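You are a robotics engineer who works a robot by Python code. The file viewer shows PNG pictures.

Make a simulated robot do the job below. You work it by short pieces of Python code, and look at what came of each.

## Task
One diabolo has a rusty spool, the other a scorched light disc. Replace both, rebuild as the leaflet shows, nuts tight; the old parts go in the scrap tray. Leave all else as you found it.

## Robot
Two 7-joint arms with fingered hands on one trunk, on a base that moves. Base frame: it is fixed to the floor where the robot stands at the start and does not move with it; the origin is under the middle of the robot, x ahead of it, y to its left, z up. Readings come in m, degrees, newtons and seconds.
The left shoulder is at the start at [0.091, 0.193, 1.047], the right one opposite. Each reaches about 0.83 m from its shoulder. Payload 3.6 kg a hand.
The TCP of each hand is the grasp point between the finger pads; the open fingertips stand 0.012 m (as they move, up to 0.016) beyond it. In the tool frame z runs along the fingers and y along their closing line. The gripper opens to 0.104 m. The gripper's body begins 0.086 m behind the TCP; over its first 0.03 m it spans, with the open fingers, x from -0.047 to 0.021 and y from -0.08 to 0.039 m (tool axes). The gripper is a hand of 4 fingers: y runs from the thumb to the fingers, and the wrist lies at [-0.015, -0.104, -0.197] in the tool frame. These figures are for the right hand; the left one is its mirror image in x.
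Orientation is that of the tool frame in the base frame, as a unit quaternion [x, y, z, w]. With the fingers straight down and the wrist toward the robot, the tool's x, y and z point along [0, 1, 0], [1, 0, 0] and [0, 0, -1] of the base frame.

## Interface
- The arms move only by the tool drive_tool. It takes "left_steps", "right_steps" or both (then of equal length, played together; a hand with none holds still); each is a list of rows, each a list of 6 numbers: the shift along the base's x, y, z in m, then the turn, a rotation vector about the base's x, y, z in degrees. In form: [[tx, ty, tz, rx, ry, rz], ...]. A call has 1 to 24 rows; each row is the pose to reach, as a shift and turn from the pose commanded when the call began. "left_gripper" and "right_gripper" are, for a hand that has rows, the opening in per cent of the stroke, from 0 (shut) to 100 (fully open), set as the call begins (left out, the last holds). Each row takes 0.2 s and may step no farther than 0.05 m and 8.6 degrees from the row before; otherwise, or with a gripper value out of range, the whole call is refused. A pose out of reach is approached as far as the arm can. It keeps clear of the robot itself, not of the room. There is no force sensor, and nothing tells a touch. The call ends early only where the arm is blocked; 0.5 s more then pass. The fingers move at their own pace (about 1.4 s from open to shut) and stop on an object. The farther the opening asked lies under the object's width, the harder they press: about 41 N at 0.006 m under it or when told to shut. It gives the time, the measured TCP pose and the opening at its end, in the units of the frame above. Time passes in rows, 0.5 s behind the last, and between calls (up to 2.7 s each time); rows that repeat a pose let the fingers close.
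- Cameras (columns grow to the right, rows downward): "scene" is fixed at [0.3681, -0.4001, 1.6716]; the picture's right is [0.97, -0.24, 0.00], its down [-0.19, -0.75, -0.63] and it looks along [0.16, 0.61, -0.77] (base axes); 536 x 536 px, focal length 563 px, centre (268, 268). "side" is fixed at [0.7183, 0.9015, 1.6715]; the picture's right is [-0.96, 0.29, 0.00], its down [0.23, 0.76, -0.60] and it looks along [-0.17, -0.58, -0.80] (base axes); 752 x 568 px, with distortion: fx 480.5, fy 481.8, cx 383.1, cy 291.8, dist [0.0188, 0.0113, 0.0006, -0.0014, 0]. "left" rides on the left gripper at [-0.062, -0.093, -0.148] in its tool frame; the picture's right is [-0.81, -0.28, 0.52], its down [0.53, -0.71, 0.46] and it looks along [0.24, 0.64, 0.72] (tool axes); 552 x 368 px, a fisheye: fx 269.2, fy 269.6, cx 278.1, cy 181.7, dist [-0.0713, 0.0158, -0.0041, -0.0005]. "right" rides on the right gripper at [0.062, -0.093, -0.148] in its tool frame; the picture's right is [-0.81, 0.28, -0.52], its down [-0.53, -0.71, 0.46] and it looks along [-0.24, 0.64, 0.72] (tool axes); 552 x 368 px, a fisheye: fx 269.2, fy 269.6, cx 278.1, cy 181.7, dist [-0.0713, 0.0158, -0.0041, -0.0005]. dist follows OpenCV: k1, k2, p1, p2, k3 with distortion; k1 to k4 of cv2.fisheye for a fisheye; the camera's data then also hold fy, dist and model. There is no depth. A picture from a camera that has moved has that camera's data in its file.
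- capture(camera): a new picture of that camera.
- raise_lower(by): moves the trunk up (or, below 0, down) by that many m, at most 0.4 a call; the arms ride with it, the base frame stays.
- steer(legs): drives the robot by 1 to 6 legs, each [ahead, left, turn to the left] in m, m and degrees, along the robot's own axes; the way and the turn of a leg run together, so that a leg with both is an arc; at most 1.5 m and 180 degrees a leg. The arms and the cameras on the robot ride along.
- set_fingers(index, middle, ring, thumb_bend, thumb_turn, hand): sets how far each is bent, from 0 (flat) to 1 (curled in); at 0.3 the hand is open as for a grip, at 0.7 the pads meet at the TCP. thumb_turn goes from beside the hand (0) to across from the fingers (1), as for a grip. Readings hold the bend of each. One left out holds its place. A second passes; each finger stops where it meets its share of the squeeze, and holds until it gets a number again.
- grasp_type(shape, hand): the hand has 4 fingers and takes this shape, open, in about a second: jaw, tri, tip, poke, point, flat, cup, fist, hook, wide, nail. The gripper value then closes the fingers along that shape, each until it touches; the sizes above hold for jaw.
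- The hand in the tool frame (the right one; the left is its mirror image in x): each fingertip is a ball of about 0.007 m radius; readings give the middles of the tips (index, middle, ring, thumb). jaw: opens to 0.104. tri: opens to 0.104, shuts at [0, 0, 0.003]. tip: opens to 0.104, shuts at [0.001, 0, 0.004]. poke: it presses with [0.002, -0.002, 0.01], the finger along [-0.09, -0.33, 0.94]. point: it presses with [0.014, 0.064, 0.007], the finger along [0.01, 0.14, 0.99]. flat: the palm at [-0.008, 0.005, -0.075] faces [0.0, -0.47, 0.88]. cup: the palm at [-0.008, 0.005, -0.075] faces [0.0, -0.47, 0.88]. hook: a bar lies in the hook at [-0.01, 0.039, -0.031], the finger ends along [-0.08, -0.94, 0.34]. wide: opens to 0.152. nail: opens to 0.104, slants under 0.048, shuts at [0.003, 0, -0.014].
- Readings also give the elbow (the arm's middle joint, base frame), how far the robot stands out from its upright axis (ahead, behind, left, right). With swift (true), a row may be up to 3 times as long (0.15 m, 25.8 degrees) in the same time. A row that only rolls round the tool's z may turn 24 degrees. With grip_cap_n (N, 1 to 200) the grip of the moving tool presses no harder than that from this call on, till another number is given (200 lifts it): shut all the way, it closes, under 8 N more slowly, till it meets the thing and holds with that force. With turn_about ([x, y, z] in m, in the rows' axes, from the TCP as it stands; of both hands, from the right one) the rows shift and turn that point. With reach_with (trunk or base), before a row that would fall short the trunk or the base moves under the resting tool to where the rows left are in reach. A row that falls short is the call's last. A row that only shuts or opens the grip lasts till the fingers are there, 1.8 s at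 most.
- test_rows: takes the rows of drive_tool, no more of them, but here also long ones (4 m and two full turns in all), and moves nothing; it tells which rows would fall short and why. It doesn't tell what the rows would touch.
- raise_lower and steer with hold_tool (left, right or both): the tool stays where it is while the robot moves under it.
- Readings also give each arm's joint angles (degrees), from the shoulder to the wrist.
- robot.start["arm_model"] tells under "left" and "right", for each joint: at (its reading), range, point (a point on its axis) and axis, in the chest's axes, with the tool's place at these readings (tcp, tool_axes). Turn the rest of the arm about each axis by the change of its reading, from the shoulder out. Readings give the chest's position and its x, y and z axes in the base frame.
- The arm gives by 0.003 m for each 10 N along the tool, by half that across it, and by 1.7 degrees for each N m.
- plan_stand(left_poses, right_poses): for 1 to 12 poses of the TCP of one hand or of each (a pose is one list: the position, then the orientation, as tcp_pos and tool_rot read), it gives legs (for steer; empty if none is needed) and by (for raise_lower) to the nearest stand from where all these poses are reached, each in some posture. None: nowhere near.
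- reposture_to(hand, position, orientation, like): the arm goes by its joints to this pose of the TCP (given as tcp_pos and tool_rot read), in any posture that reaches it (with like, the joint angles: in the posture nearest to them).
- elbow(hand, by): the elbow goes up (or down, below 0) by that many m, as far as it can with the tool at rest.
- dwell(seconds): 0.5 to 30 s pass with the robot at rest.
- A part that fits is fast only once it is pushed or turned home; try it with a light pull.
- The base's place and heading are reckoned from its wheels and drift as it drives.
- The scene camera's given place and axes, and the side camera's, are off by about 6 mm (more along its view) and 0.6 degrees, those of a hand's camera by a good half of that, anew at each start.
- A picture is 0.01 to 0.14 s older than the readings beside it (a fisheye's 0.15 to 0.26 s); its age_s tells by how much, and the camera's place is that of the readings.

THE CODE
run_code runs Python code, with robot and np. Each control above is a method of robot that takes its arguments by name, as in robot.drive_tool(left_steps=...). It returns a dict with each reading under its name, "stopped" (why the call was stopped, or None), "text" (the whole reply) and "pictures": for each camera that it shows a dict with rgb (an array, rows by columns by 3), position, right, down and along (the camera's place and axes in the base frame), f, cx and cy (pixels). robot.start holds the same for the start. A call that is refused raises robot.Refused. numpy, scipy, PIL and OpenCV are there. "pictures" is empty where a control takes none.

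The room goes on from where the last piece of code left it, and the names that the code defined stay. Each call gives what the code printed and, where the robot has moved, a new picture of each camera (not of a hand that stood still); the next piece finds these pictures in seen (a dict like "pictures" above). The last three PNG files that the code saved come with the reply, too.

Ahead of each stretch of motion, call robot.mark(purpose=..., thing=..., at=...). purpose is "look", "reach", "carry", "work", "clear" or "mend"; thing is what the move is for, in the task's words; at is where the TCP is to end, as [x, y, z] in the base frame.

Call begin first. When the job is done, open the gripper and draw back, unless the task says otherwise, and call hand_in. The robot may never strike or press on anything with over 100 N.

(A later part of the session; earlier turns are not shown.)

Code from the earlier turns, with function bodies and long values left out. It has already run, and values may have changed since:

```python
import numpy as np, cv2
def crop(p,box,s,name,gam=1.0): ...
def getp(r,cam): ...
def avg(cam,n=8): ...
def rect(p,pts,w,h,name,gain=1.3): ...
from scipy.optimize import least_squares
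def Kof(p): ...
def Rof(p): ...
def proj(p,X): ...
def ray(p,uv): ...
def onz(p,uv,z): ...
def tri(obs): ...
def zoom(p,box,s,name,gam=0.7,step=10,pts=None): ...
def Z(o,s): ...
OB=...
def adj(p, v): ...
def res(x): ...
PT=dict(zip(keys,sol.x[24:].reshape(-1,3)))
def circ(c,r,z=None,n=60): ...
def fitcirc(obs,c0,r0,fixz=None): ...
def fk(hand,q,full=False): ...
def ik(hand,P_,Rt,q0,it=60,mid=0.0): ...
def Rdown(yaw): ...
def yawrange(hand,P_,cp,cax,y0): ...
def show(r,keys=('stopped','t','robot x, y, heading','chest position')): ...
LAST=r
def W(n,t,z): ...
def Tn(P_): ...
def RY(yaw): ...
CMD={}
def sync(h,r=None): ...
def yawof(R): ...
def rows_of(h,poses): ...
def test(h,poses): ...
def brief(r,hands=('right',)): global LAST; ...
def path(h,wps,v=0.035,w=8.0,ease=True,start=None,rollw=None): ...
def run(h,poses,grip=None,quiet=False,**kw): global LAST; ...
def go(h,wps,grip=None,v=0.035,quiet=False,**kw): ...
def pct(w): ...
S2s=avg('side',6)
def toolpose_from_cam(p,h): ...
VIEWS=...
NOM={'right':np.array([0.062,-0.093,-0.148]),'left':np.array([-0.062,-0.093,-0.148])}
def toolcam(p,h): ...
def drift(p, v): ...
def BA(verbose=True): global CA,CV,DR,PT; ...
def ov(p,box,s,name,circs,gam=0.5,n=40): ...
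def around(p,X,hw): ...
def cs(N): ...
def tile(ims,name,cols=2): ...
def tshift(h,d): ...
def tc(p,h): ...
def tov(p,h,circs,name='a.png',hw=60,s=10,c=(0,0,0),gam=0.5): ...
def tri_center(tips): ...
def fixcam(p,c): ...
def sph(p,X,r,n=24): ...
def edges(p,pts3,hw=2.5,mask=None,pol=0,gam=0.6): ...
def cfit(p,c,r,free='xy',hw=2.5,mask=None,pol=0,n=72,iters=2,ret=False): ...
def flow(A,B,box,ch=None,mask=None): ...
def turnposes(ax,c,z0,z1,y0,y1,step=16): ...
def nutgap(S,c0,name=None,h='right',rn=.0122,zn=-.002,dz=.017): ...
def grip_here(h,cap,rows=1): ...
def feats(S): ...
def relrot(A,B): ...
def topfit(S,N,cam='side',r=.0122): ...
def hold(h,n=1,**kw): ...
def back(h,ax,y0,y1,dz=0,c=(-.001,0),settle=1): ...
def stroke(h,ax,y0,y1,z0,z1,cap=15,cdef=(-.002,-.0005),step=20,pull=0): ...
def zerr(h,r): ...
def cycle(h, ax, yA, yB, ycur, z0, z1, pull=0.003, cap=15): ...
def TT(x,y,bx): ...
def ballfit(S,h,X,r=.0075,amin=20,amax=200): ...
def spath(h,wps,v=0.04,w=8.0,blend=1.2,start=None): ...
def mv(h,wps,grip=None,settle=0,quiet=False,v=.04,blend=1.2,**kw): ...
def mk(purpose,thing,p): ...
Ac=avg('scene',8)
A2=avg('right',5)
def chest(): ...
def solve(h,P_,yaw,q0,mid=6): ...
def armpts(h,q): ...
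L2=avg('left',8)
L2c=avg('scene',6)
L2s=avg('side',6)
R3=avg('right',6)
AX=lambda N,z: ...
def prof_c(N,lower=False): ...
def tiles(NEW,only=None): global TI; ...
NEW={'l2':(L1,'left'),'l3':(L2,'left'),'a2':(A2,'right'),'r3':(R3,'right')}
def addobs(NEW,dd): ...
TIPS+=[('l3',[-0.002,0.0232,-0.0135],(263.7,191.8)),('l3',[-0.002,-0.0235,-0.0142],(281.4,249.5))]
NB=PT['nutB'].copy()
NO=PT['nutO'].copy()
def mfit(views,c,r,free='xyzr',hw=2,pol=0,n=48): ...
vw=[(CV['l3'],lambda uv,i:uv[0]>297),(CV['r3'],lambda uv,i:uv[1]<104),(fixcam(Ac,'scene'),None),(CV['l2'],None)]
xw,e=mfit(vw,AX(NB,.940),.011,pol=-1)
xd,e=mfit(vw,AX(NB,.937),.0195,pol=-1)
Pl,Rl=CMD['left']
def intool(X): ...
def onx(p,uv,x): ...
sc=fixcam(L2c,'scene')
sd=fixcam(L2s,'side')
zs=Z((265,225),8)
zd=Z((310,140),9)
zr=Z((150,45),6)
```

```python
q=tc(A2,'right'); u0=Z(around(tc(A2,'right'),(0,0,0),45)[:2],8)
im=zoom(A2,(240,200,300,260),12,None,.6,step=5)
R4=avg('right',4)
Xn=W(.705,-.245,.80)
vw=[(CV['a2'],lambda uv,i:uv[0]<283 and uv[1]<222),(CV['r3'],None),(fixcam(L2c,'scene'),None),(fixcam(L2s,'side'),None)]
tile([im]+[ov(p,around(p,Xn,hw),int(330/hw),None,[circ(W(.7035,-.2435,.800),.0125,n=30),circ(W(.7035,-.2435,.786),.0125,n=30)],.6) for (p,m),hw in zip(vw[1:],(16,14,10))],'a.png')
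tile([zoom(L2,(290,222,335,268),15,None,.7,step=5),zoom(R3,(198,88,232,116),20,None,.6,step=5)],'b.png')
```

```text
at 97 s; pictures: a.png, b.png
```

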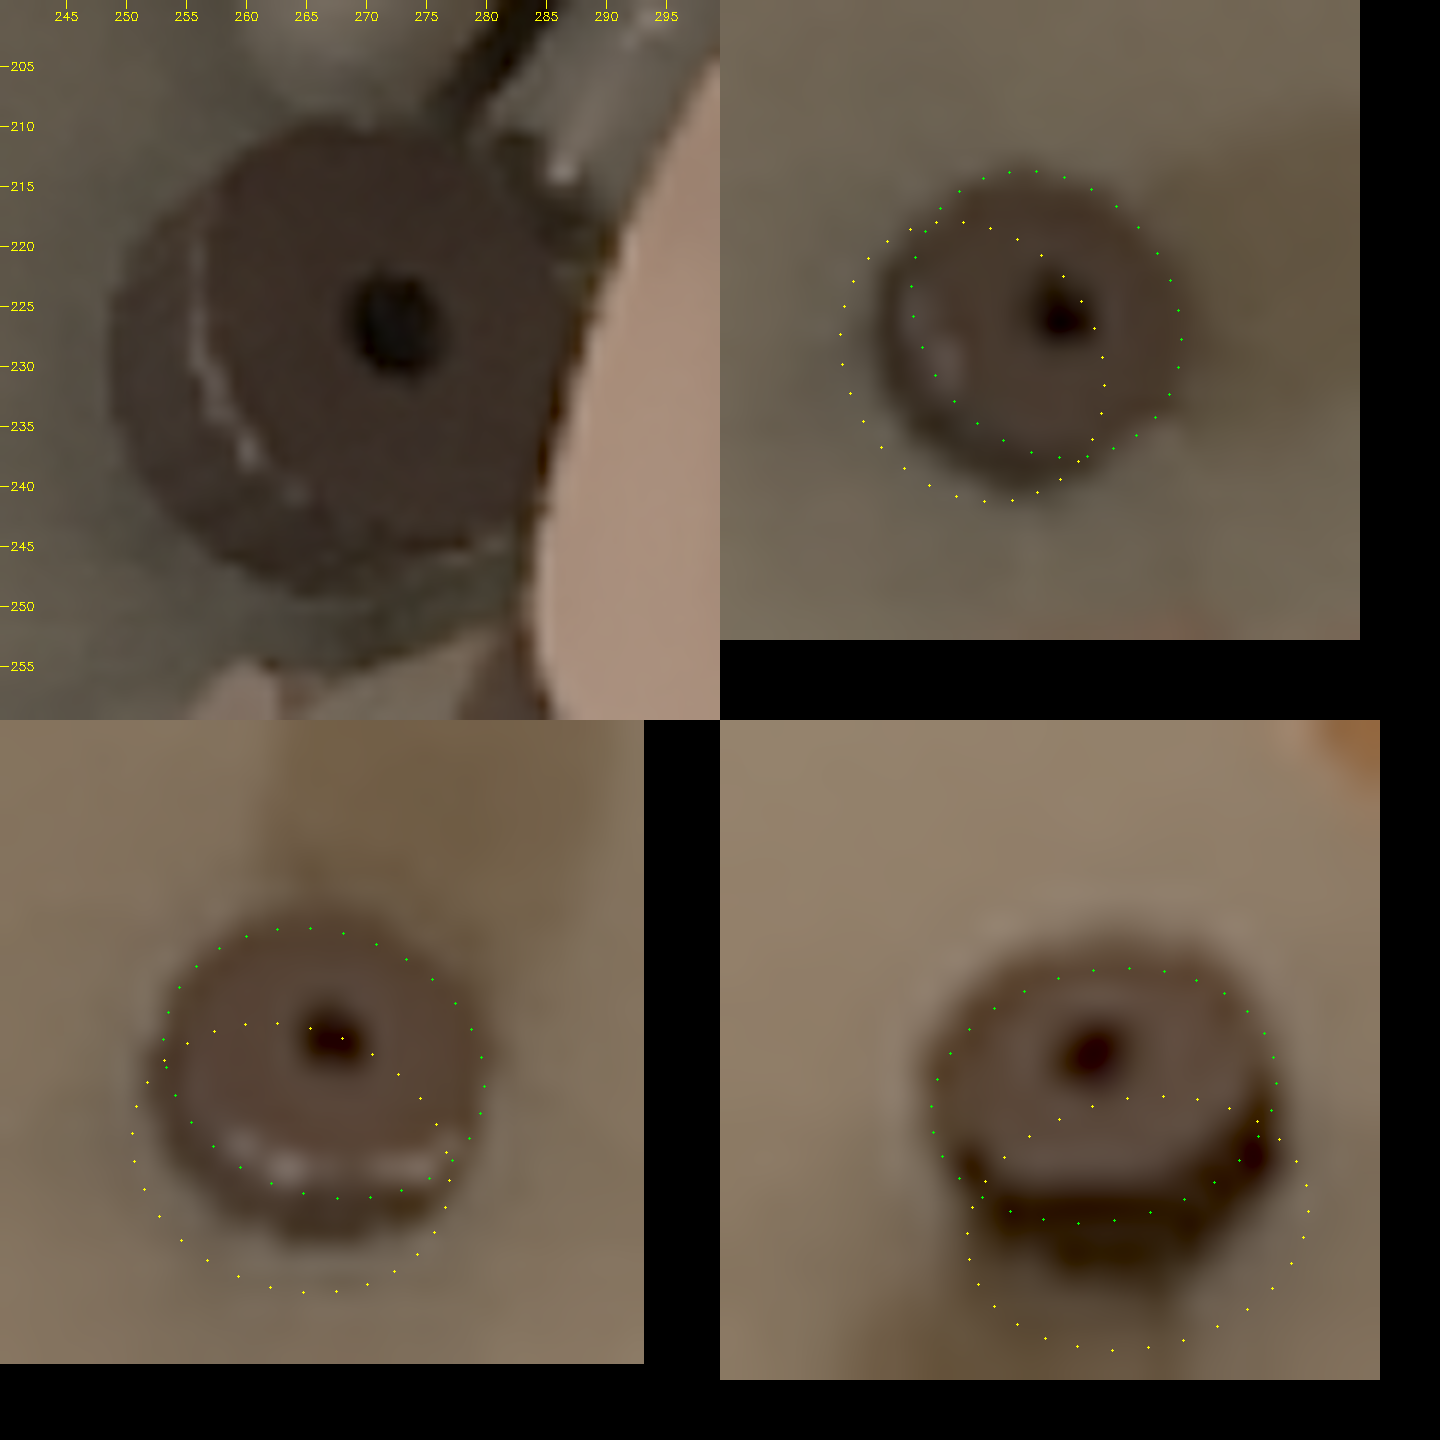

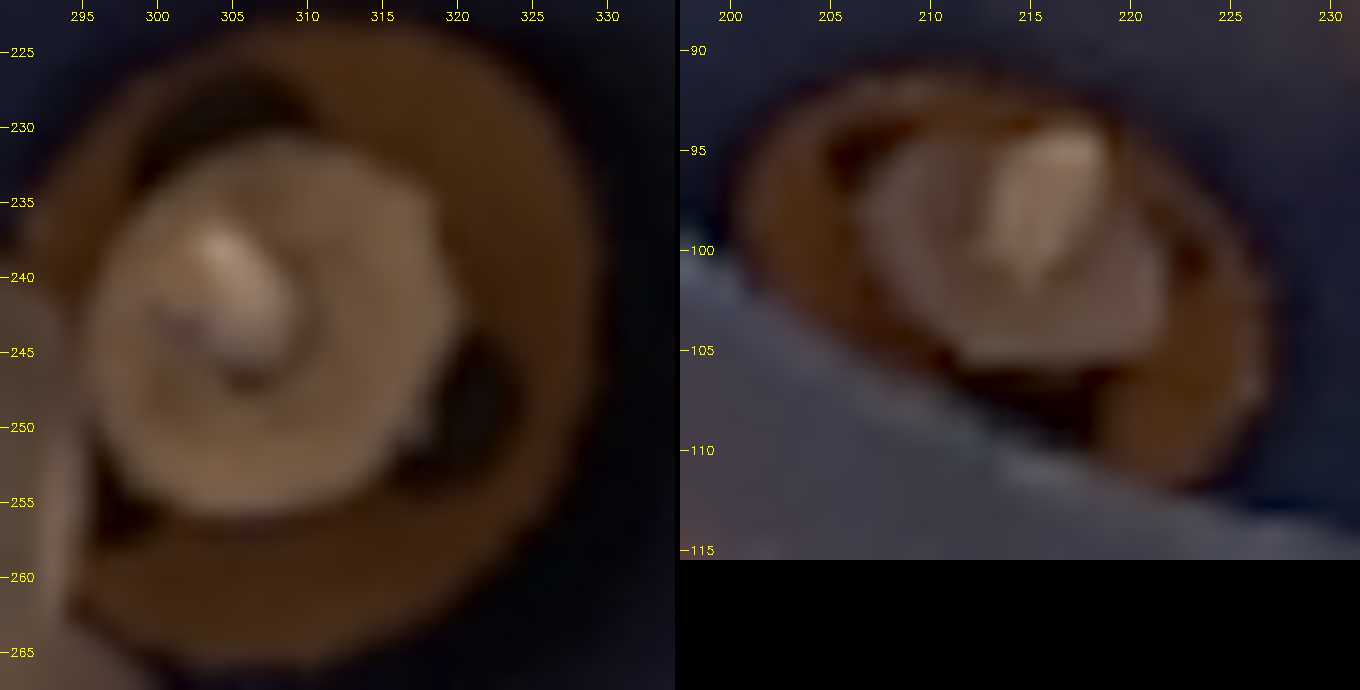

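```python
AXB=np.r_[NB[:2],0]; AXO=np.r_[NO[:2],0]
def cupdist(X,cups=('B','O')):
    X=np.atleast_2d(X); best=np.full(len(X),9.)
    for k in cups:
        a=AXB if k=='B' else AXO; r_=np.linalg.norm(X[:,:2]-a[:2],axis=1)
        for z,rr in[(.974,.06),(.955,.053),(.935,.041),(.895,.015),(.85,.043),(.815,.06)]:
            best=np.minimum(best,np.hypot(np.maximum(r_-rr,0),X[:,2]-z))
    return best
def clear(h,q,cups=('B','O')):
    cp,ca=chest(); p,R,pts,ax=fk(h,q,True); E=cp+ca@pts[3]; Wr=cp+ca@pts[5]; Sh=cp+ca@pts[1]; P_=cp+ca@p; Rt=ca@R; sx=1 if h=='right' else -1
    f=np.linspace(0,1,21); rad=np.interp(f,[0,.15,.3,.42,.55,.7,.85,1],[.065,.05,.04,.055,.068,.068,.05,.052])
    fore=(cupdist(E+np.outer(f,Wr-E),cups)-rad).min()
    up=(cupdist(Sh+np.outer(f,E-Sh),cups)-.055).min()
    cam=cupdist(P_+Rt@NOM[h],cups)[0]-.022
    hand=(cupdist(P_+np.array([[-.015*sx,-.07,-.15],[-.012*sx,-.03,-.12],[-.012*sx,.005,-.095],[0,-.05,-.08]])@Rt.T,cups)-[.045,.035,.035,.02]).min()
    return dict(fore=round(fore,3),up=round(up,3),cam=round(cam,3),hand=round(hand,3),elb=Tn(E).round(2))
qR=np.array(LAST['right_joint angles']); qL=np.array(LAST['left_joint angles'])
qm=[117.4,55.7,-88.8,78.4,117.7,-60.8,-57.3]
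for nm,t_ in(('disc',(.7186,-.154,.80)),('spool',(.741,-.0886,.805)),('gap',(.73,-.02,.80))):
    for y in(60,75,90,105):
        q,e=solve('right',W(*t_),y,qm,mid=2); print(nm,y,np.round(q),round(e,4),clear('right',q))
for t_ in((.73,-.02,.805),(.741,-.0886,.805),(.72,-.154,.805)):
    for y in(-75,-90,-105):
        q,e=solve('left',W(*t_),y,qm,mid=2); print('L',t_,y,np.round(q),round(e,4),clear('left',q))
```

```text
disc 60 [115.  48. -86.  87. 100. -52. -28.] 0.0 {'fore': np.float64(0.057), 'up': np.float64(0.189), 'cam': np.float64(0.023), 'hand': np.float64(0.062), 'elb': array([ 0.44, -0.41,  1.02])}
disc 75 [113.  44. -82.  78. 109. -62. -50.] 0.0 {'fore': np.float64(0.063), 'up': np.float64(0.173), 'cam': np.float64(0.049), 'hand': np.float64(0.079), 'elb': array([ 0.45, -0.39,  1.01])}
disc 90 [113.  39. -79.  68. 114. -73. -68.] 0.0 {'fore': np.float64(0.065), 'up': np.float64(0.149), 'cam': np.float64(0.076), 'hand': np.float64(0.092), 'elb': array([ 0.47, -0.37,  1.01])}
disc 105 [114.  33. -79.  57. 116. -84. -84.] 0.0 {'fore': np.float64(0.057), 'up': np.float64(0.119), 'cam': np.float64(0.102), 'hand': np.float64(0.091), 'elb': array([ 0.48, -0.34,  1.01])}
spool 60 [117.  38. -88.  81.  97. -52. -22.] 0.0 {'fore': np.float64(0.015), 'up': np.float64(0.145), 'cam': np.float64(0.001), 'hand': np.float64(0.053), 'elb': array([ 0.47, -0.36,  1.02])}
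spool 75 [115.  34. -82.  72. 107. -61. -45.] 0.0 {'fore': np.float64(0.023), 'up': np.float64(0.126), 'cam': np.float64(0.023), 'hand': np.float64(0.071), 'elb': array([ 0.48, -0.34,  1.01])}
spool 90 [114.  28. -79.  60. 112. -72. -65.] 0.0 {'fore': np.float64(0.023), 'up': np.float64(0.097), 'cam': np.float64(0.049), 'hand': np.float64(0.089), 'elb': array([ 0.49, -0.32,  1.01])}
spool 105 [115.  21. -78.  46. 115. -84. -83.] 0.0 {'fore': np.float64(0.019), 'up': np.float64(0.059), 'cam': np.float64(0.077), 'hand': np.float64(0.105), 'elb': array([ 0.51, -0.28,  1.01])}
gap 60 [118.  31. -91.  83.  91. -49. -11.] 0.0 {'fore': np.float64(-0.026), 'up': np.float64(0.111), 'cam': np.float64(0.007), 'hand': np.float64(0.043), 'elb': array([ 0.49, -0.33,  1.02])}
gap 75 [115.  28. -85.  74. 102. -56. -36.] 0.0 {'fore': np.float64(-0.019), 'up': np.float64(0.093), 'cam': np.float64(0.009), 'hand': np.float64(0.06), 'elb': array([ 0.5 , -0.31,  1.01])}
gap 90 [114.  23. -81.  63. 109. -67. -57.] 0.0 {'fore': np.float64(-0.017), 'up': np.float64(0.065), 'cam': np.float64(0.027), 'hand': np.float64(0.078), 'elb': array([ 0.5 , -0.29,  1.01])}
gap 105 [114.  16. -79.  50. 113. -79. -76.] 0.0 {'fore': np.float64(-0.016), 'up': np.float64(0.03), 'cam': np.float64(0.05), 'hand': np.float64(0.096), 'elb': array([ 0.51, -0.25,  1.01])}
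L (0.73, -0.02, 0.805) -75 [116.  23. -86.  72. 100. -55. -31.] 0.0 {'fore': np.float64(0.028), 'up': np.float64(0.158), 'cam': np.float64(0.009), 'hand': np.float64(0.058), 'elb': array([0.51, 0.29, 1.01])}
L (0.73, -0.02, 0.805) -90 [115.  18. -82.  61. 108. -66. -53.] 0.0 {'fore': np.float64(0.033), 'up': np.float64(0.131), 'cam': np.float64(0.034), 'hand': np.float64(0.076), 'elb': array([0.52, 0.26, 1.01])}
L (0.73, -0.02, 0.805) -105 [115.  11. -79.  47. 112. -78. -73.] 0.0 {'fore': np.float64(0.027), 'up': np.float64(0.094), 'cam': np.float64(0.062), 'hand': np.float64(0.092), 'elb': array([0.52, 0.22, 1.01])}
L (0.741, -0.0886, 0.805) -75 [117.  10. -86.  60. 100. -55. -31.] 0.0 {'fore': np.float64(-0.01), 'up': np.float64(0.092), 'cam': np.float64(0.021), 'hand': np.float64(0.071), 'elb': array([0.52, 0.22, 1.02])}
L (0.741, -0.0886, 0.805) -90 [116.   4. -81.  47. 107. -66. -55.] 0.0 {'fore': np.float64(-0.01), 'up': np.float64(0.061), 'cam': np.float64(0.035), 'hand': np.float64(0.089), 'elb': array([0.52, 0.19, 1.01])}
L (0.741, -0.0886, 0.805) -105 [117.  -9. -77.  19. 111. -80. -82.] 0.0001 {'fore': np.float64(-0.014), 'up': np.float64(0.014), 'cam': np.float64(0.058), 'hand': np.float64(0.107), 'elb': array([0.51, 0.12, 1.02])}
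L (0.72, -0.154, 0.805) -75 [117.   2. -87.  58.  96. -53. -24.] 0.0 {'fore': np.float64(-0.033), 'up': np.float64(0.051), 'cam': np.float64(0.005), 'hand': np.float64(0.051), 'elb': array([0.52, 0.17, 1.02])}
L (0.72, -0.154, 0.805) -90 [116.  -4. -82.  44. 105. -63. -50.] 0.0 {'fore': np.float64(-0.033), 'up': np.float64(0.024), 'cam': np.float64(0.031), 'hand': np.float64(0.069), 'elb': array([0.52, 0.14, 1.01])}
L (0.72, -0.154, 0.805) -105 [118. -19. -77.  11. 110. -78. -80.] 0.0021 {'fore': np.float64(-0.024), 'up': np.float64(0.004), 'cam': np.float64(0.055), 'hand': np.float64(0.082), 'elb': array([0.5 , 0.06, 1.03])}
at 97 s; pictures: none, as the robot has not moved
```

```python
print(test('left',[(AX(AXO,1.02),RY(-100)),(AX(AXO,.951),RY(-130))]+[(AX(AXO,.951),RY(y)) for y in range(-110,71,20)]).split('\n')[0])
mk('reach','nut of the orange diabolo',AX(AXO,.951))
r=mv('left',[(AX(AXB,1.01),-78,.03),(AX(AXO,1.02),-120)],quiet=True)
r=robot.grasp_type(shape='tri',hand='left'); LAST=r
r=mv('left',[(AX(AXO,1.0),-125,.006),(AX(AXO,.975),-125,.02)],grip=pct(.038),settle=1)
L3=avg('left',8); tips=np.array(r['left_fingertips']); q=tc(L3,'left')
x,e,n=cfit(q,[0,0,.0225],.0122,'xy',hw=3); print(x,e,n)
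_=ov(q,(235,180,345,300),8,'a.png',[circ([0,0,.0225],.0122),circ([0,0,.04],.0195),sph(q,tips[0],.007),sph(q,tips[1],.007)],.5)
```

```text
every row is in reach
t=101.8 stopped=None
 left: T=[0.5683 0.0233 0.9759] yaw=234.8 err(mm,T)=[0.5 0.2 0.9] roterr=[-0.06 -0.1  -0.15] w=0.0363 q=[115.7, 26.5, -55.6, 94.0, 115.3, -99.1, -50.3] elbow=[0.5036 0.3113 1.0292]
   tips=[[-0.0082, 0.0257, 0.003], [0.0084, 0.0261, 0.0032], [0.0253, -0.0066, -0.0549], [0.0004, -0.025, 0.0025]] bend=[0.56, 0.56, 0.95, 0.57, 1.0]
[-0.0004  0.0021  0.0225  0.0122] 0.39 60
at 102 s; pictures: scene, left, side, a.png
```

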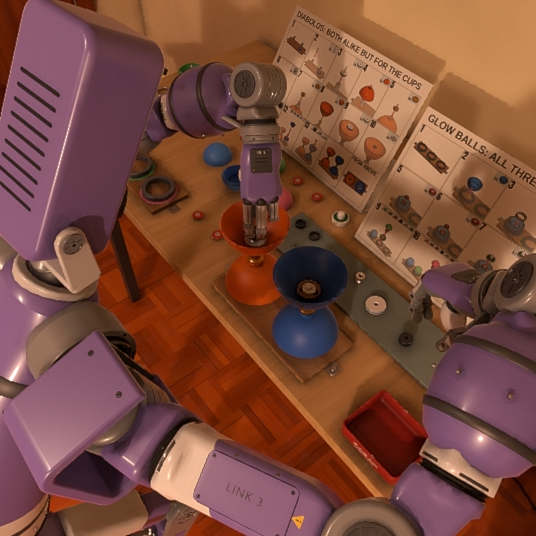

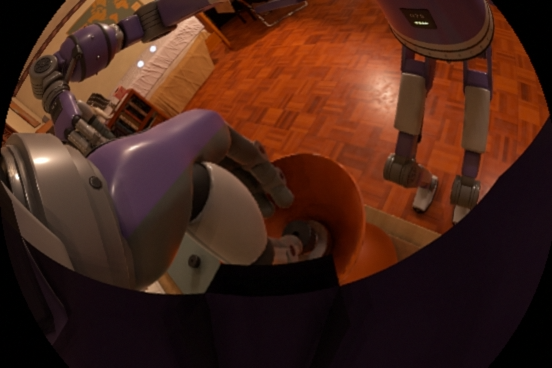

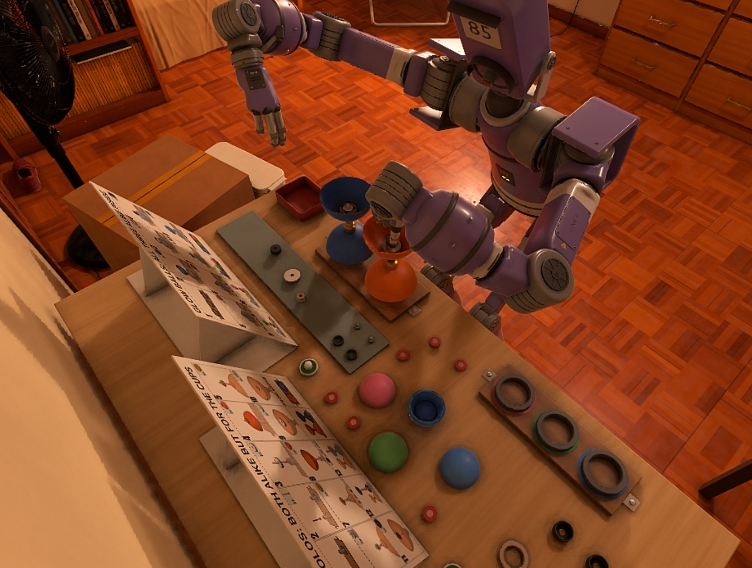

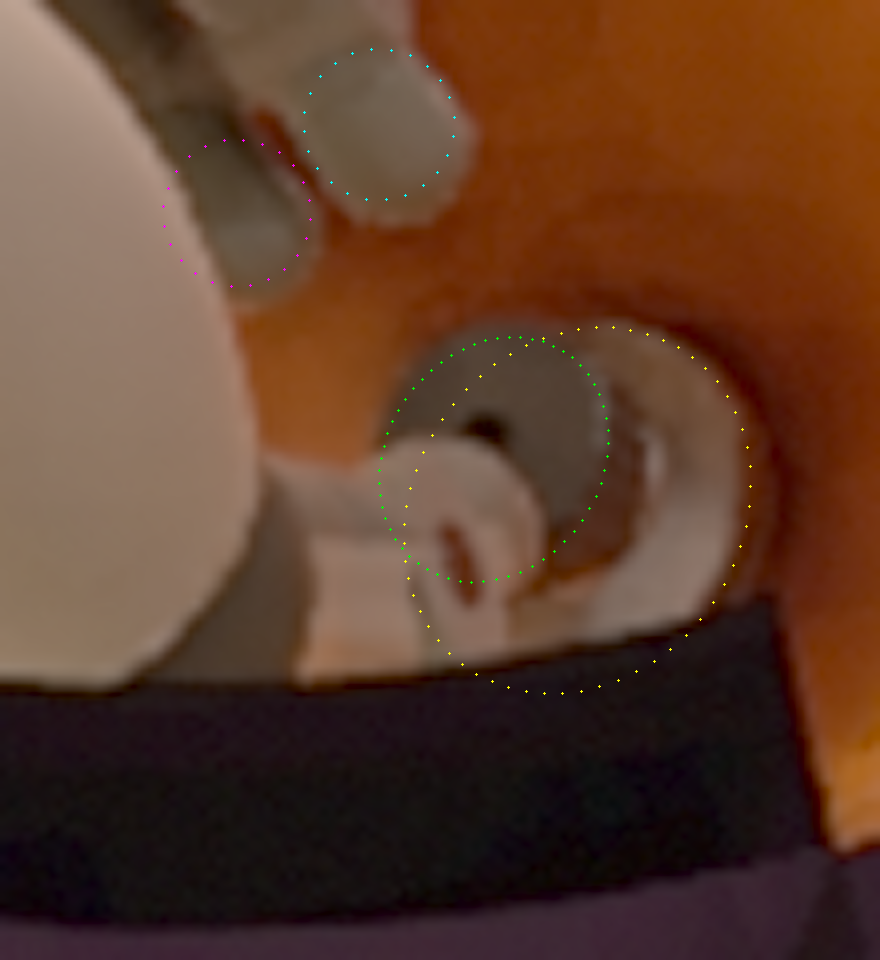

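```python
print(clear('left',LAST['left_joint angles']))
cL=np.array([.0012,0.])
def at(ax,c,z,y): return (np.r_[ax[:2],z]-RY(y)@np.r_[c,0],RY(y))
r=mv('left',[(at(AXO,cL,.9515,-125)[0],-125,.015)],quiet=True); print(clear('left',r['left_joint angles']))
mk('work','nut of the orange diabolo',AX(AXO,.952))
def turn(h,ax,c,y0,y1,z0,z1,cap,step=22,pull=0,settle=0):
    ps=[CMD[h]]+turnposes(ax,c,z0,z1,y0,y1,step)
    if pull: ps+=[(ps[-1][0]+[0,0,pull],ps[-1][1])]*2
    ps+=[ps[-1]]*settle
    r=run(h,ps,grip=0,grip_cap_n=cap,quiet=True); c2=tri_center(r[h+'_fingertips']); print('turn',y0,y1,c2[0],round(c2[1],4),r[h+'_gripper_width'],r[h+'_joint angles'],zerr(h,r)); return r
def unwind(h,ax,c,y0,y1,z,settle=0,w=.035):
    ps=[CMD[h]]; p0=at(ax,c,z,y0)
    if np.linalg.norm(p0[0]-CMD[h][0])>.001: ps.append(p0)
    ps+=turnposes(ax,c,z,z,y0,y1,23); ps+=[ps[-1]]*settle
    return run(h,ps,grip=pct(w),quiet=True)
r=turn('left',AXO,cL,-125,72,.9515,.952,25,step=18,settle=1)
L4=avg('left',6); L4s=avg('side',6); L4c=avg('scene',6); print(clear('left',r['left_joint angles']))
tile([tov(L4,'left',[circ([.001,0,-.002],.0122)],None,hw=45,s=8,gam=0.45),zoom(L4s,(360,205,425,275),10,None,.5)],'a.png')
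print([flow(S2s,L4s,b) for b in[(378,250,405,260),(382,257,402,272)]])
```

```text
{'fore': np.float64(0.106), 'up': np.float64(0.184), 'cam': np.float64(0.135), 'hand': np.float64(0.061), 'elb': array([0.5 , 0.31, 1.03])}
{'fore': np.float64(0.091), 'up': np.float64(0.185), 'cam': np.float64(0.114), 'hand': np.float64(0.038), 'elb': array([0.5 , 0.31, 1.01])}
turn -125 72 [0.0014 0.0001] 0.0168 0.0139 [155.0, 8.0, -104.1, 103.0, 105.2, -110.4, 159.5] (np.float64(-0.7), np.float64(-0.3))
{'fore': np.float64(0.123), 'up': np.float64(0.209), 'cam': np.float64(0.104), 'hand': np.float64(0.038), 'elb': array([0.49, 0.21, 1.21])}
[array([0.2 , 0.01]), array([0.11, 0.04])]
at 106 s; pictures: scene, left, side, a.png
```

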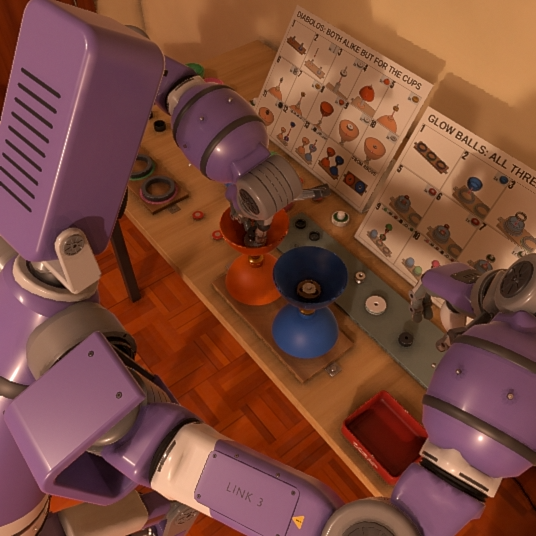

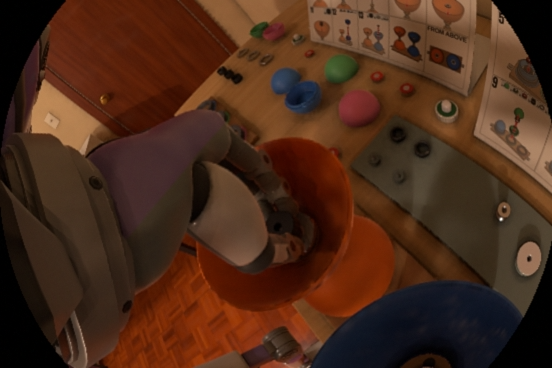

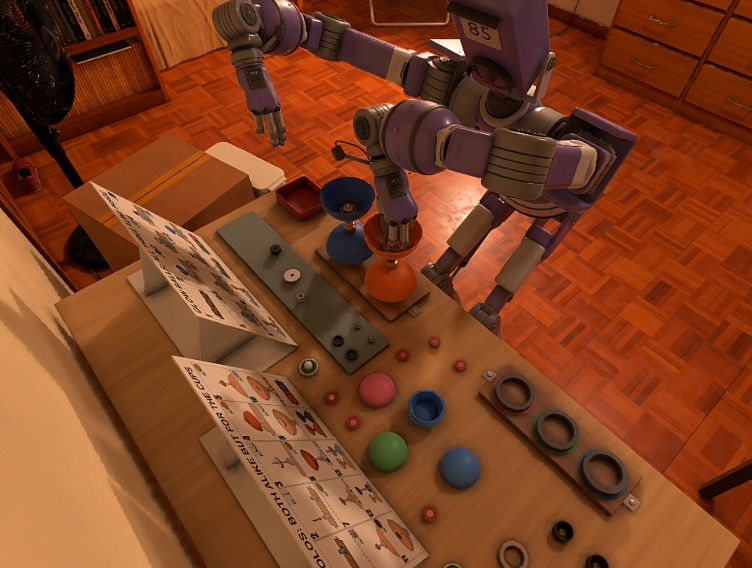

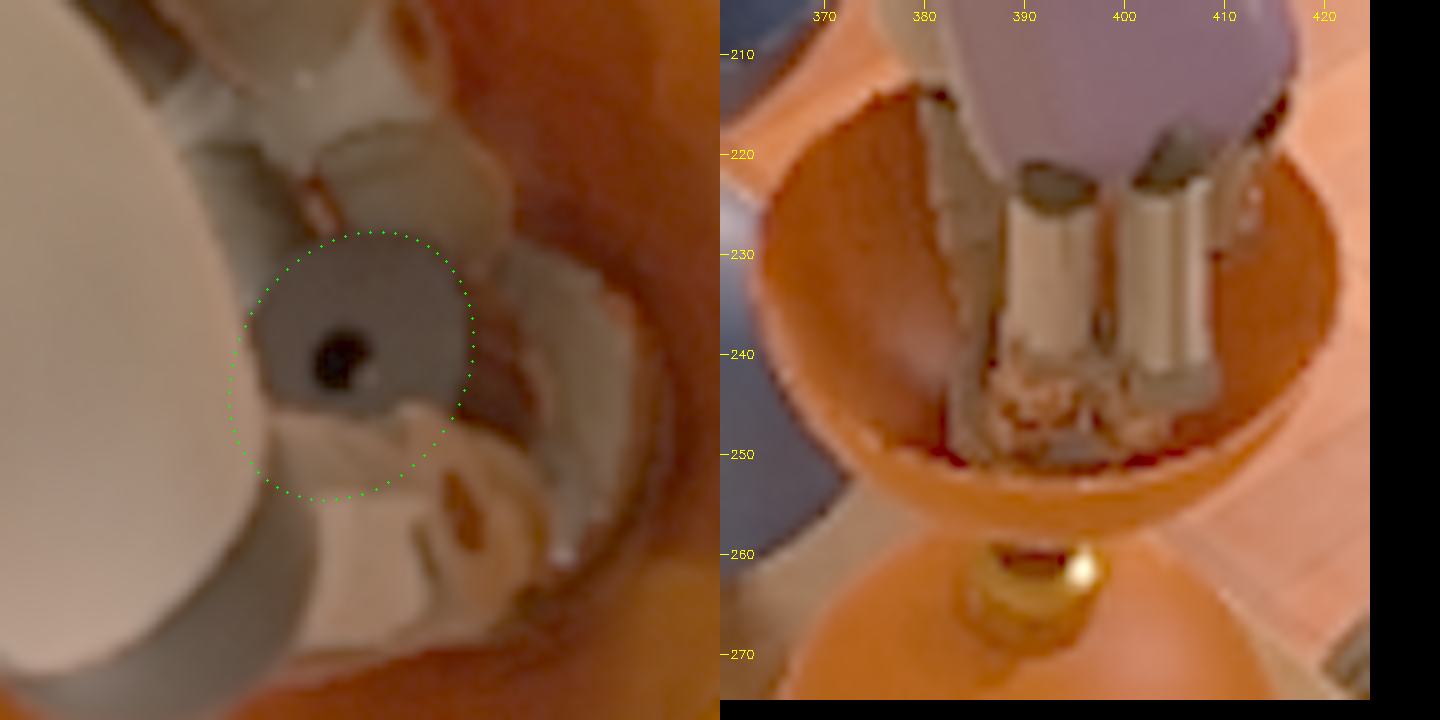

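```python
zc=.952; TURN=197
for k in range(3):
    unwind('left',AXO,cL,72,-125,zc)
    r=turn('left',AXO,cL,-125,72,zc,zc+.0006,15,settle=(k==2)); zc+=.0006; TURN+=197
L5=avg('left',6); L5c=avg('scene',6)
tile([tov(L4,'left',[circ([.001,0,-.002],.0122)],None,hw=45,s=8,gam=0.45),tov(L5,'left',[circ([.001,0,-.002],.0122)],None,hw=45,s=8,gam=0.45),zoom(L4c,(232,212,278,258),14,None,.5),zoom(L5c,(232,212,278,258),14,None,.5)],'a.png'); print(TURN/360)
```

```text
turn -125 72 [ 0.002 -0.   ] 0.0172 0.0184 [156.7, 7.8, -105.3, 103.1, 106.0, -109.3, 158.9] (np.float64(-0.6), np.float64(0.1))
turn -125 72 [ 0.0037 -0.0013] 0.0169 0.0172 [156.1, 7.9, -104.9, 103.3, 105.8, -109.6, 159.4] (np.float64(0.0), np.float64(-2.8))
turn -125 72 [ 0.0031 -0.0006] 0.017 0.0185 [155.1, 8.3, -103.8, 103.2, 105.0, -110.5, 159.2] (np.float64(-0.1), np.float64(-0.9))
2.188888888888889
at 127 s; pictures: scene, left, side, a.png
```

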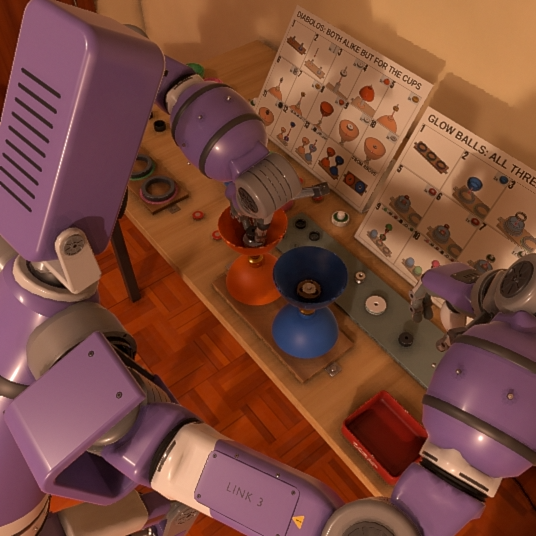

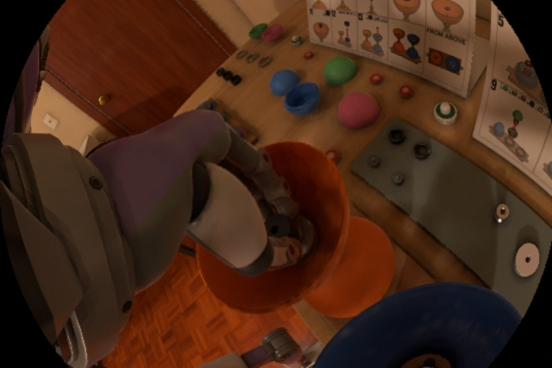

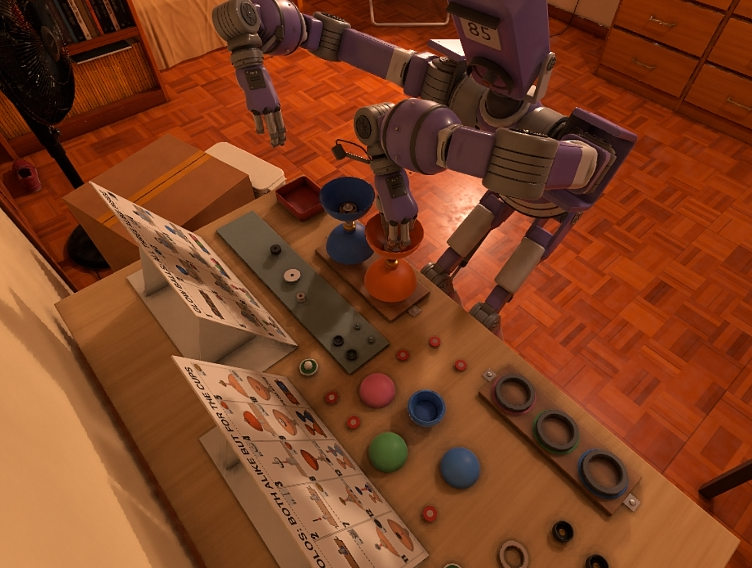

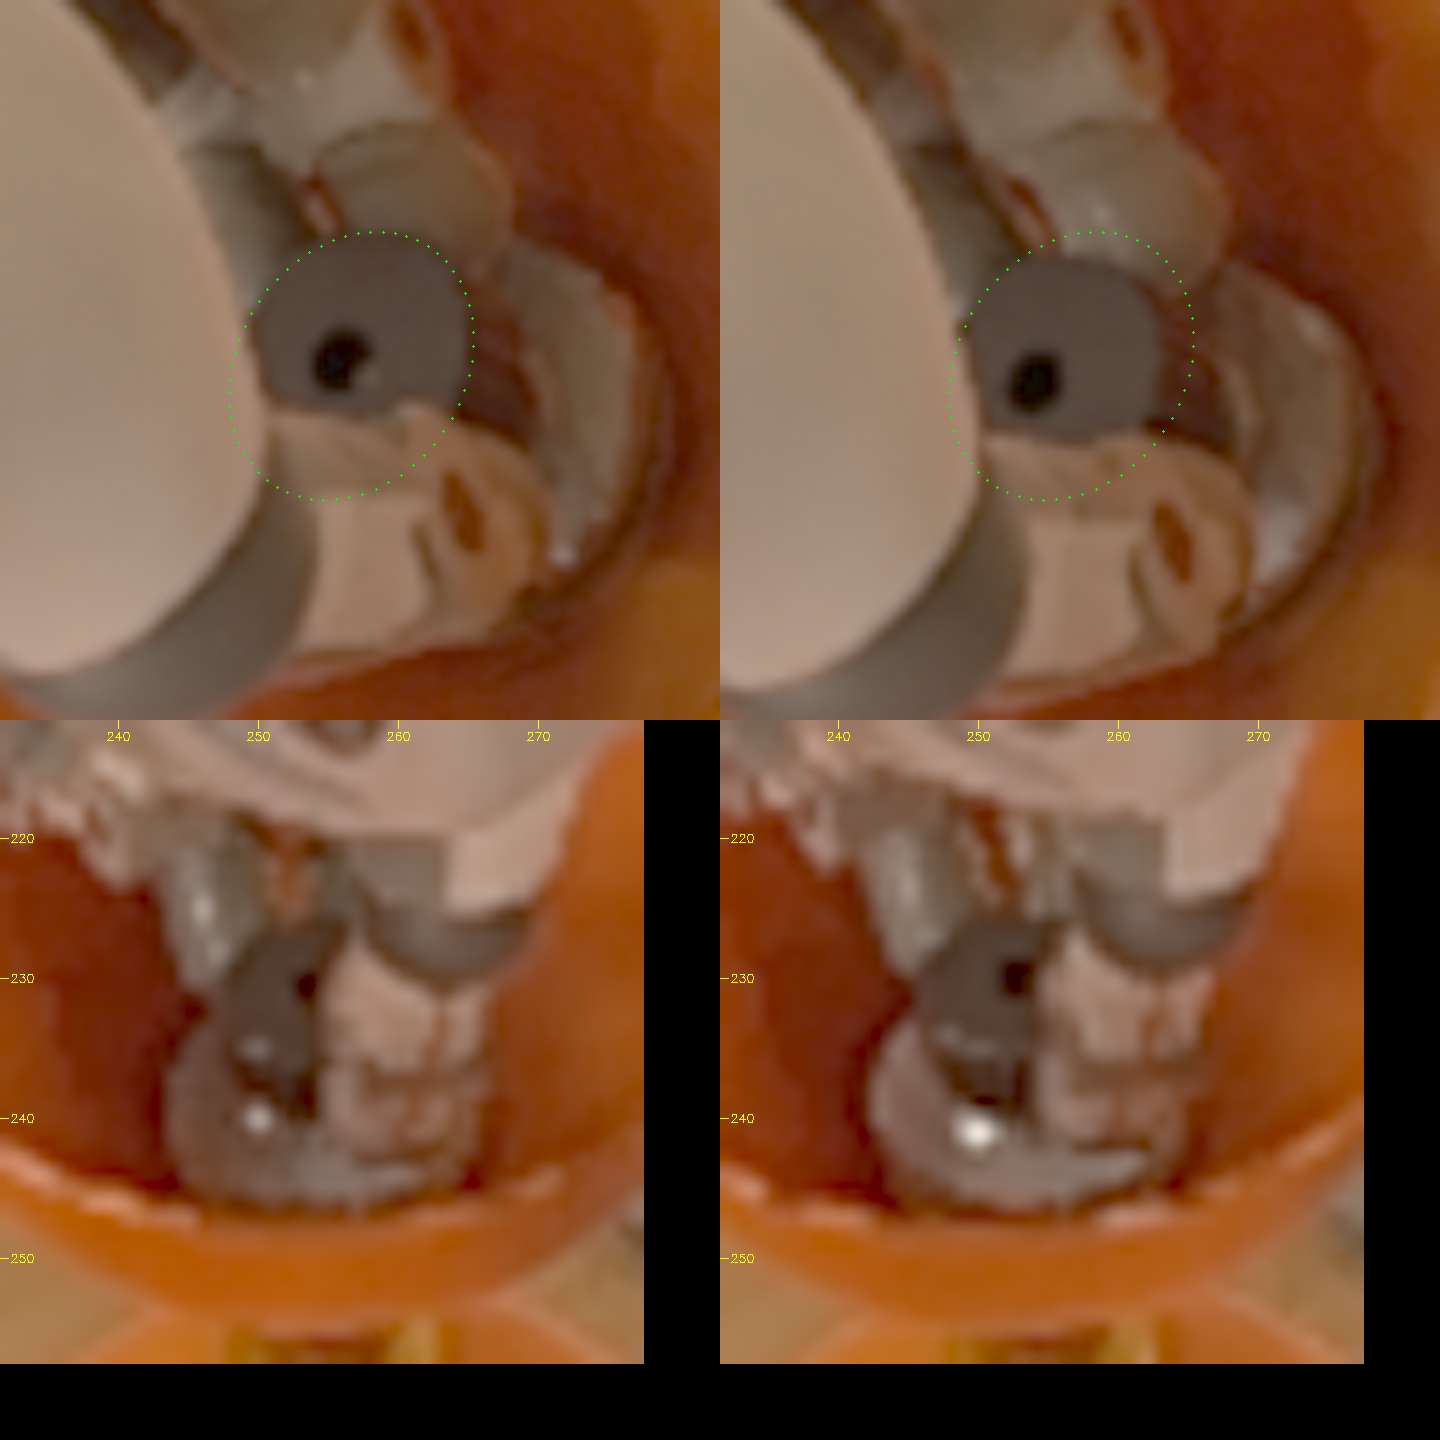

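```python
cL=np.array([.002,-.0003])
for k in range(3):
    unwind('left',AXO,cL,72,-125,zc)
    r=turn('left',AXO,cL,-125,72,zc,zc+.0005,15); zc+=.0005; TURN+=197
unwind('left',AXO,cL,72,-125,zc)
r=turn('left',AXO,cL,-125,20,zc,zc+.0004,15,pull=.004); zc+=.0004; TURN+=145
L5=avg('left',6); L5c=avg('scene',6); L5s=avg('side',6)
tile([tov(L5,'left',[circ([.001,0,-.002],.0122)],None,hw=45,s=8,gam=0.45),zoom(L5c,(232,212,278,258),14,None,.5)],'a.png'); print(TURN/360,zc)
print([flow(S2s,L5s,b) for b in[(378,250,405,260),(382,257,402,272)]])
```

```text
turn -125 72 [ 0.0014 -0.0023] 0.0176 0.0175 [156.4, 7.7, -105.3, 102.8, 106.2, -109.1, 159.0] (np.float64(-0.4), np.float64(0.4))
turn -125 72 [ 0.0049 -0.0008] 0.018 0.0179 [154.6, 8.4, -103.1, 102.9, 104.8, -111.5, 159.3] (np.float64(-0.2), np.float64(-0.1))
turn -125 72 [ 0.0095 -0.0002] 0.0174 0.0131 [154.9, 8.2, -103.9, 102.7, 105.1, -110.6, 159.3] (np.float64(0.6), np.float64(-0.1))
turn -125 20 [ 0.0048 -0.    ] 0.0174 0.017 [154.3, 22.4, -97.2, 123.7, 82.7, -97.1, 118.6] (np.float64(-2.1), np.float64(-1.3))
4.233333333333333 0.9556999999999999
[array([2.22, 1.06]), array([0.71, 0.14])]
at 155 s; pictures: scene, left, side, a.png
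```

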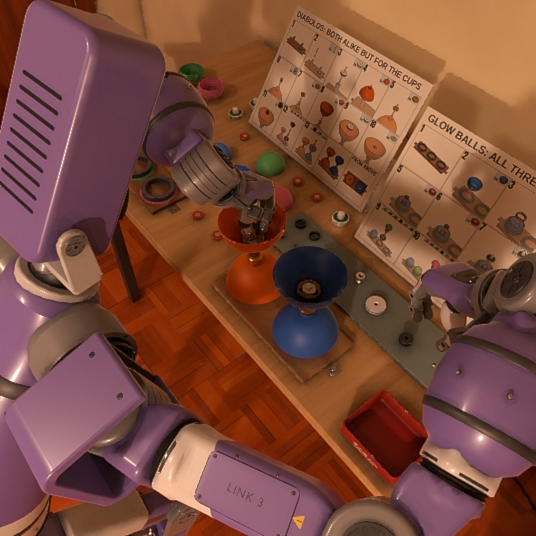

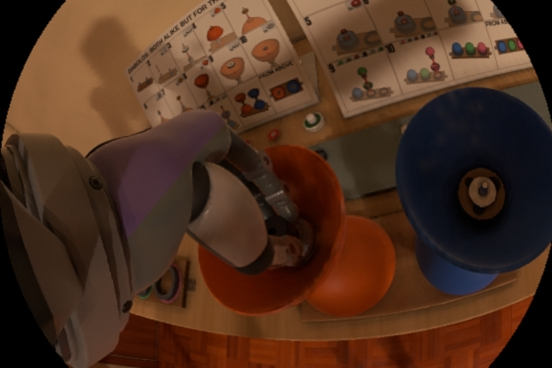

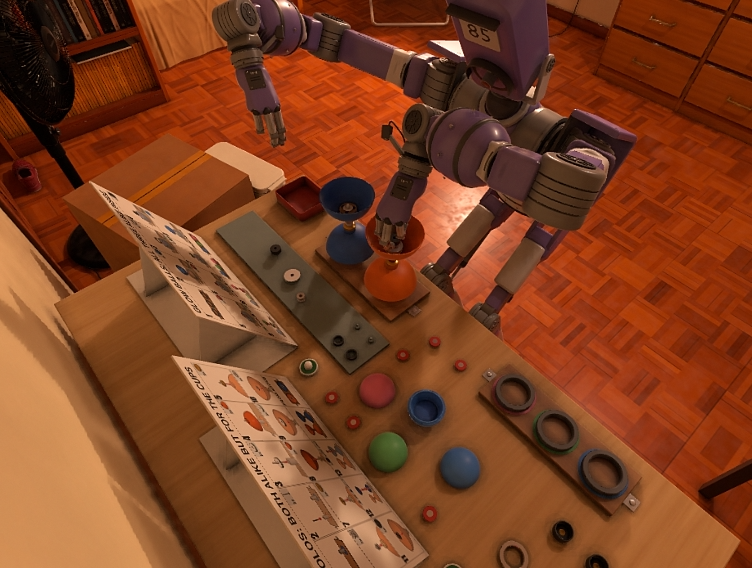

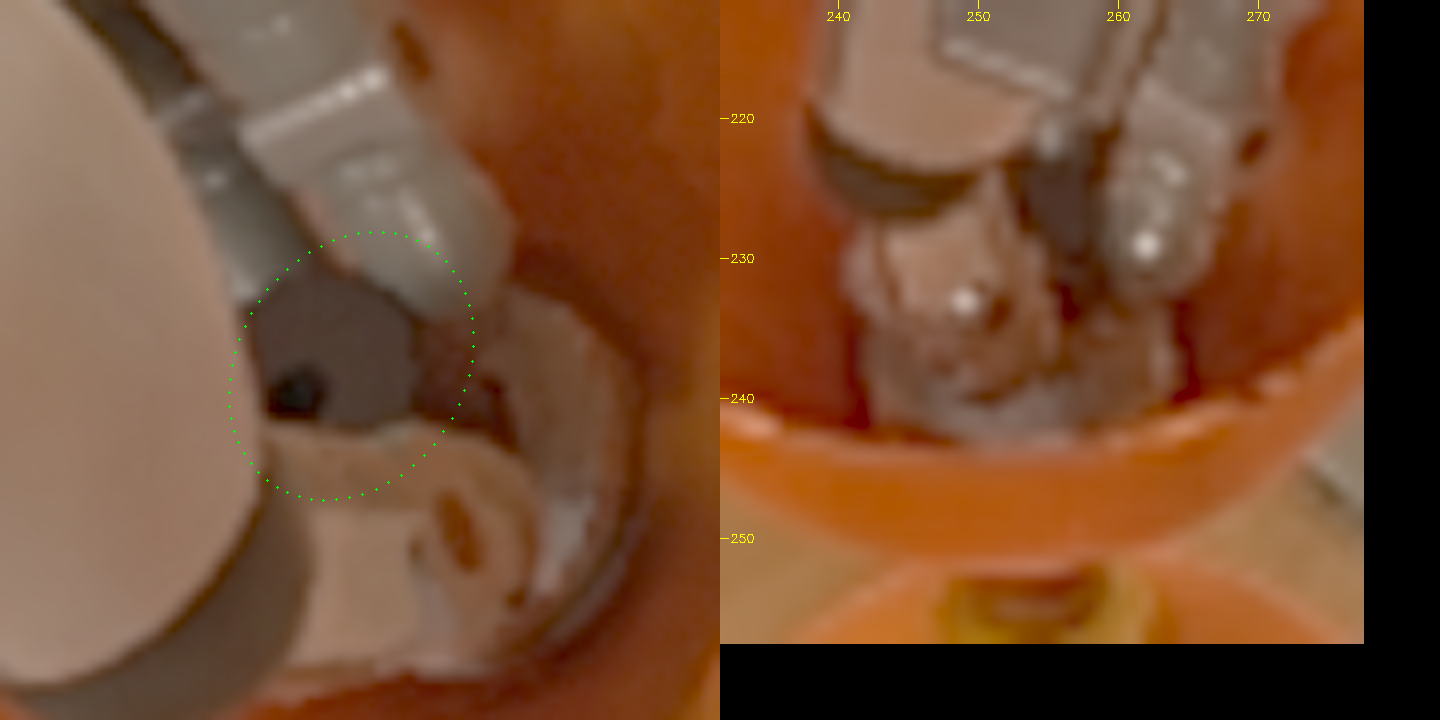

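```python
cI=np.array([.0058,-.0012])
p=at(AXO,cI,CMD['left'][0][2],20)
r=run('left',[p,p]); print(zerr('left',r),tri_center(r['left_fingertips']))
L5=avg('left',6); L5c=avg('scene',6); L5s=avg('side',6)
tile([tov(L5,'left',[circ([.001,0,-.002],.0122)],None,hw=45,s=8,gam=0.45),zoom(L5c,(232,212,278,258),14,None,.5)],'a.png')
print([flow(S2s,L5s,b) for b in[(378,250,405,260),(382,257,402,272)]])
```

```text
t=155.7 stopped=None
 left: T=[0.5719 0.018  0.9582] yaw=20.1 err(mm,T)=[ 1.  -0.2 -1.5] roterr=[0.01 0.16 0.12] w=0.017 q=[154.6, 21.7, -98.2, 122.7, 82.7, -96.2, 118.5] elbow=[0.4758 0.2803 1.2026]
   tips=[[-0.0096, 0.0097, 0.0028], [0.0081, 0.0168, 0.0039], [0.0254, -0.0038, -0.0643], [-0.0014, -0.0167, 0.0021]] bend=[0.7, 0.63, 1.0, 0.62, 1.0]
(np.float64(-1.5), np.float64(-2.3)) (array([ 0.0047, -0.0003]), np.float64(0.017466799088481127))
[array([0.15, 0.1 ]), array([ 0.16, -0.81])]
at 156 s; pictures: scene, left, side, a.png
```

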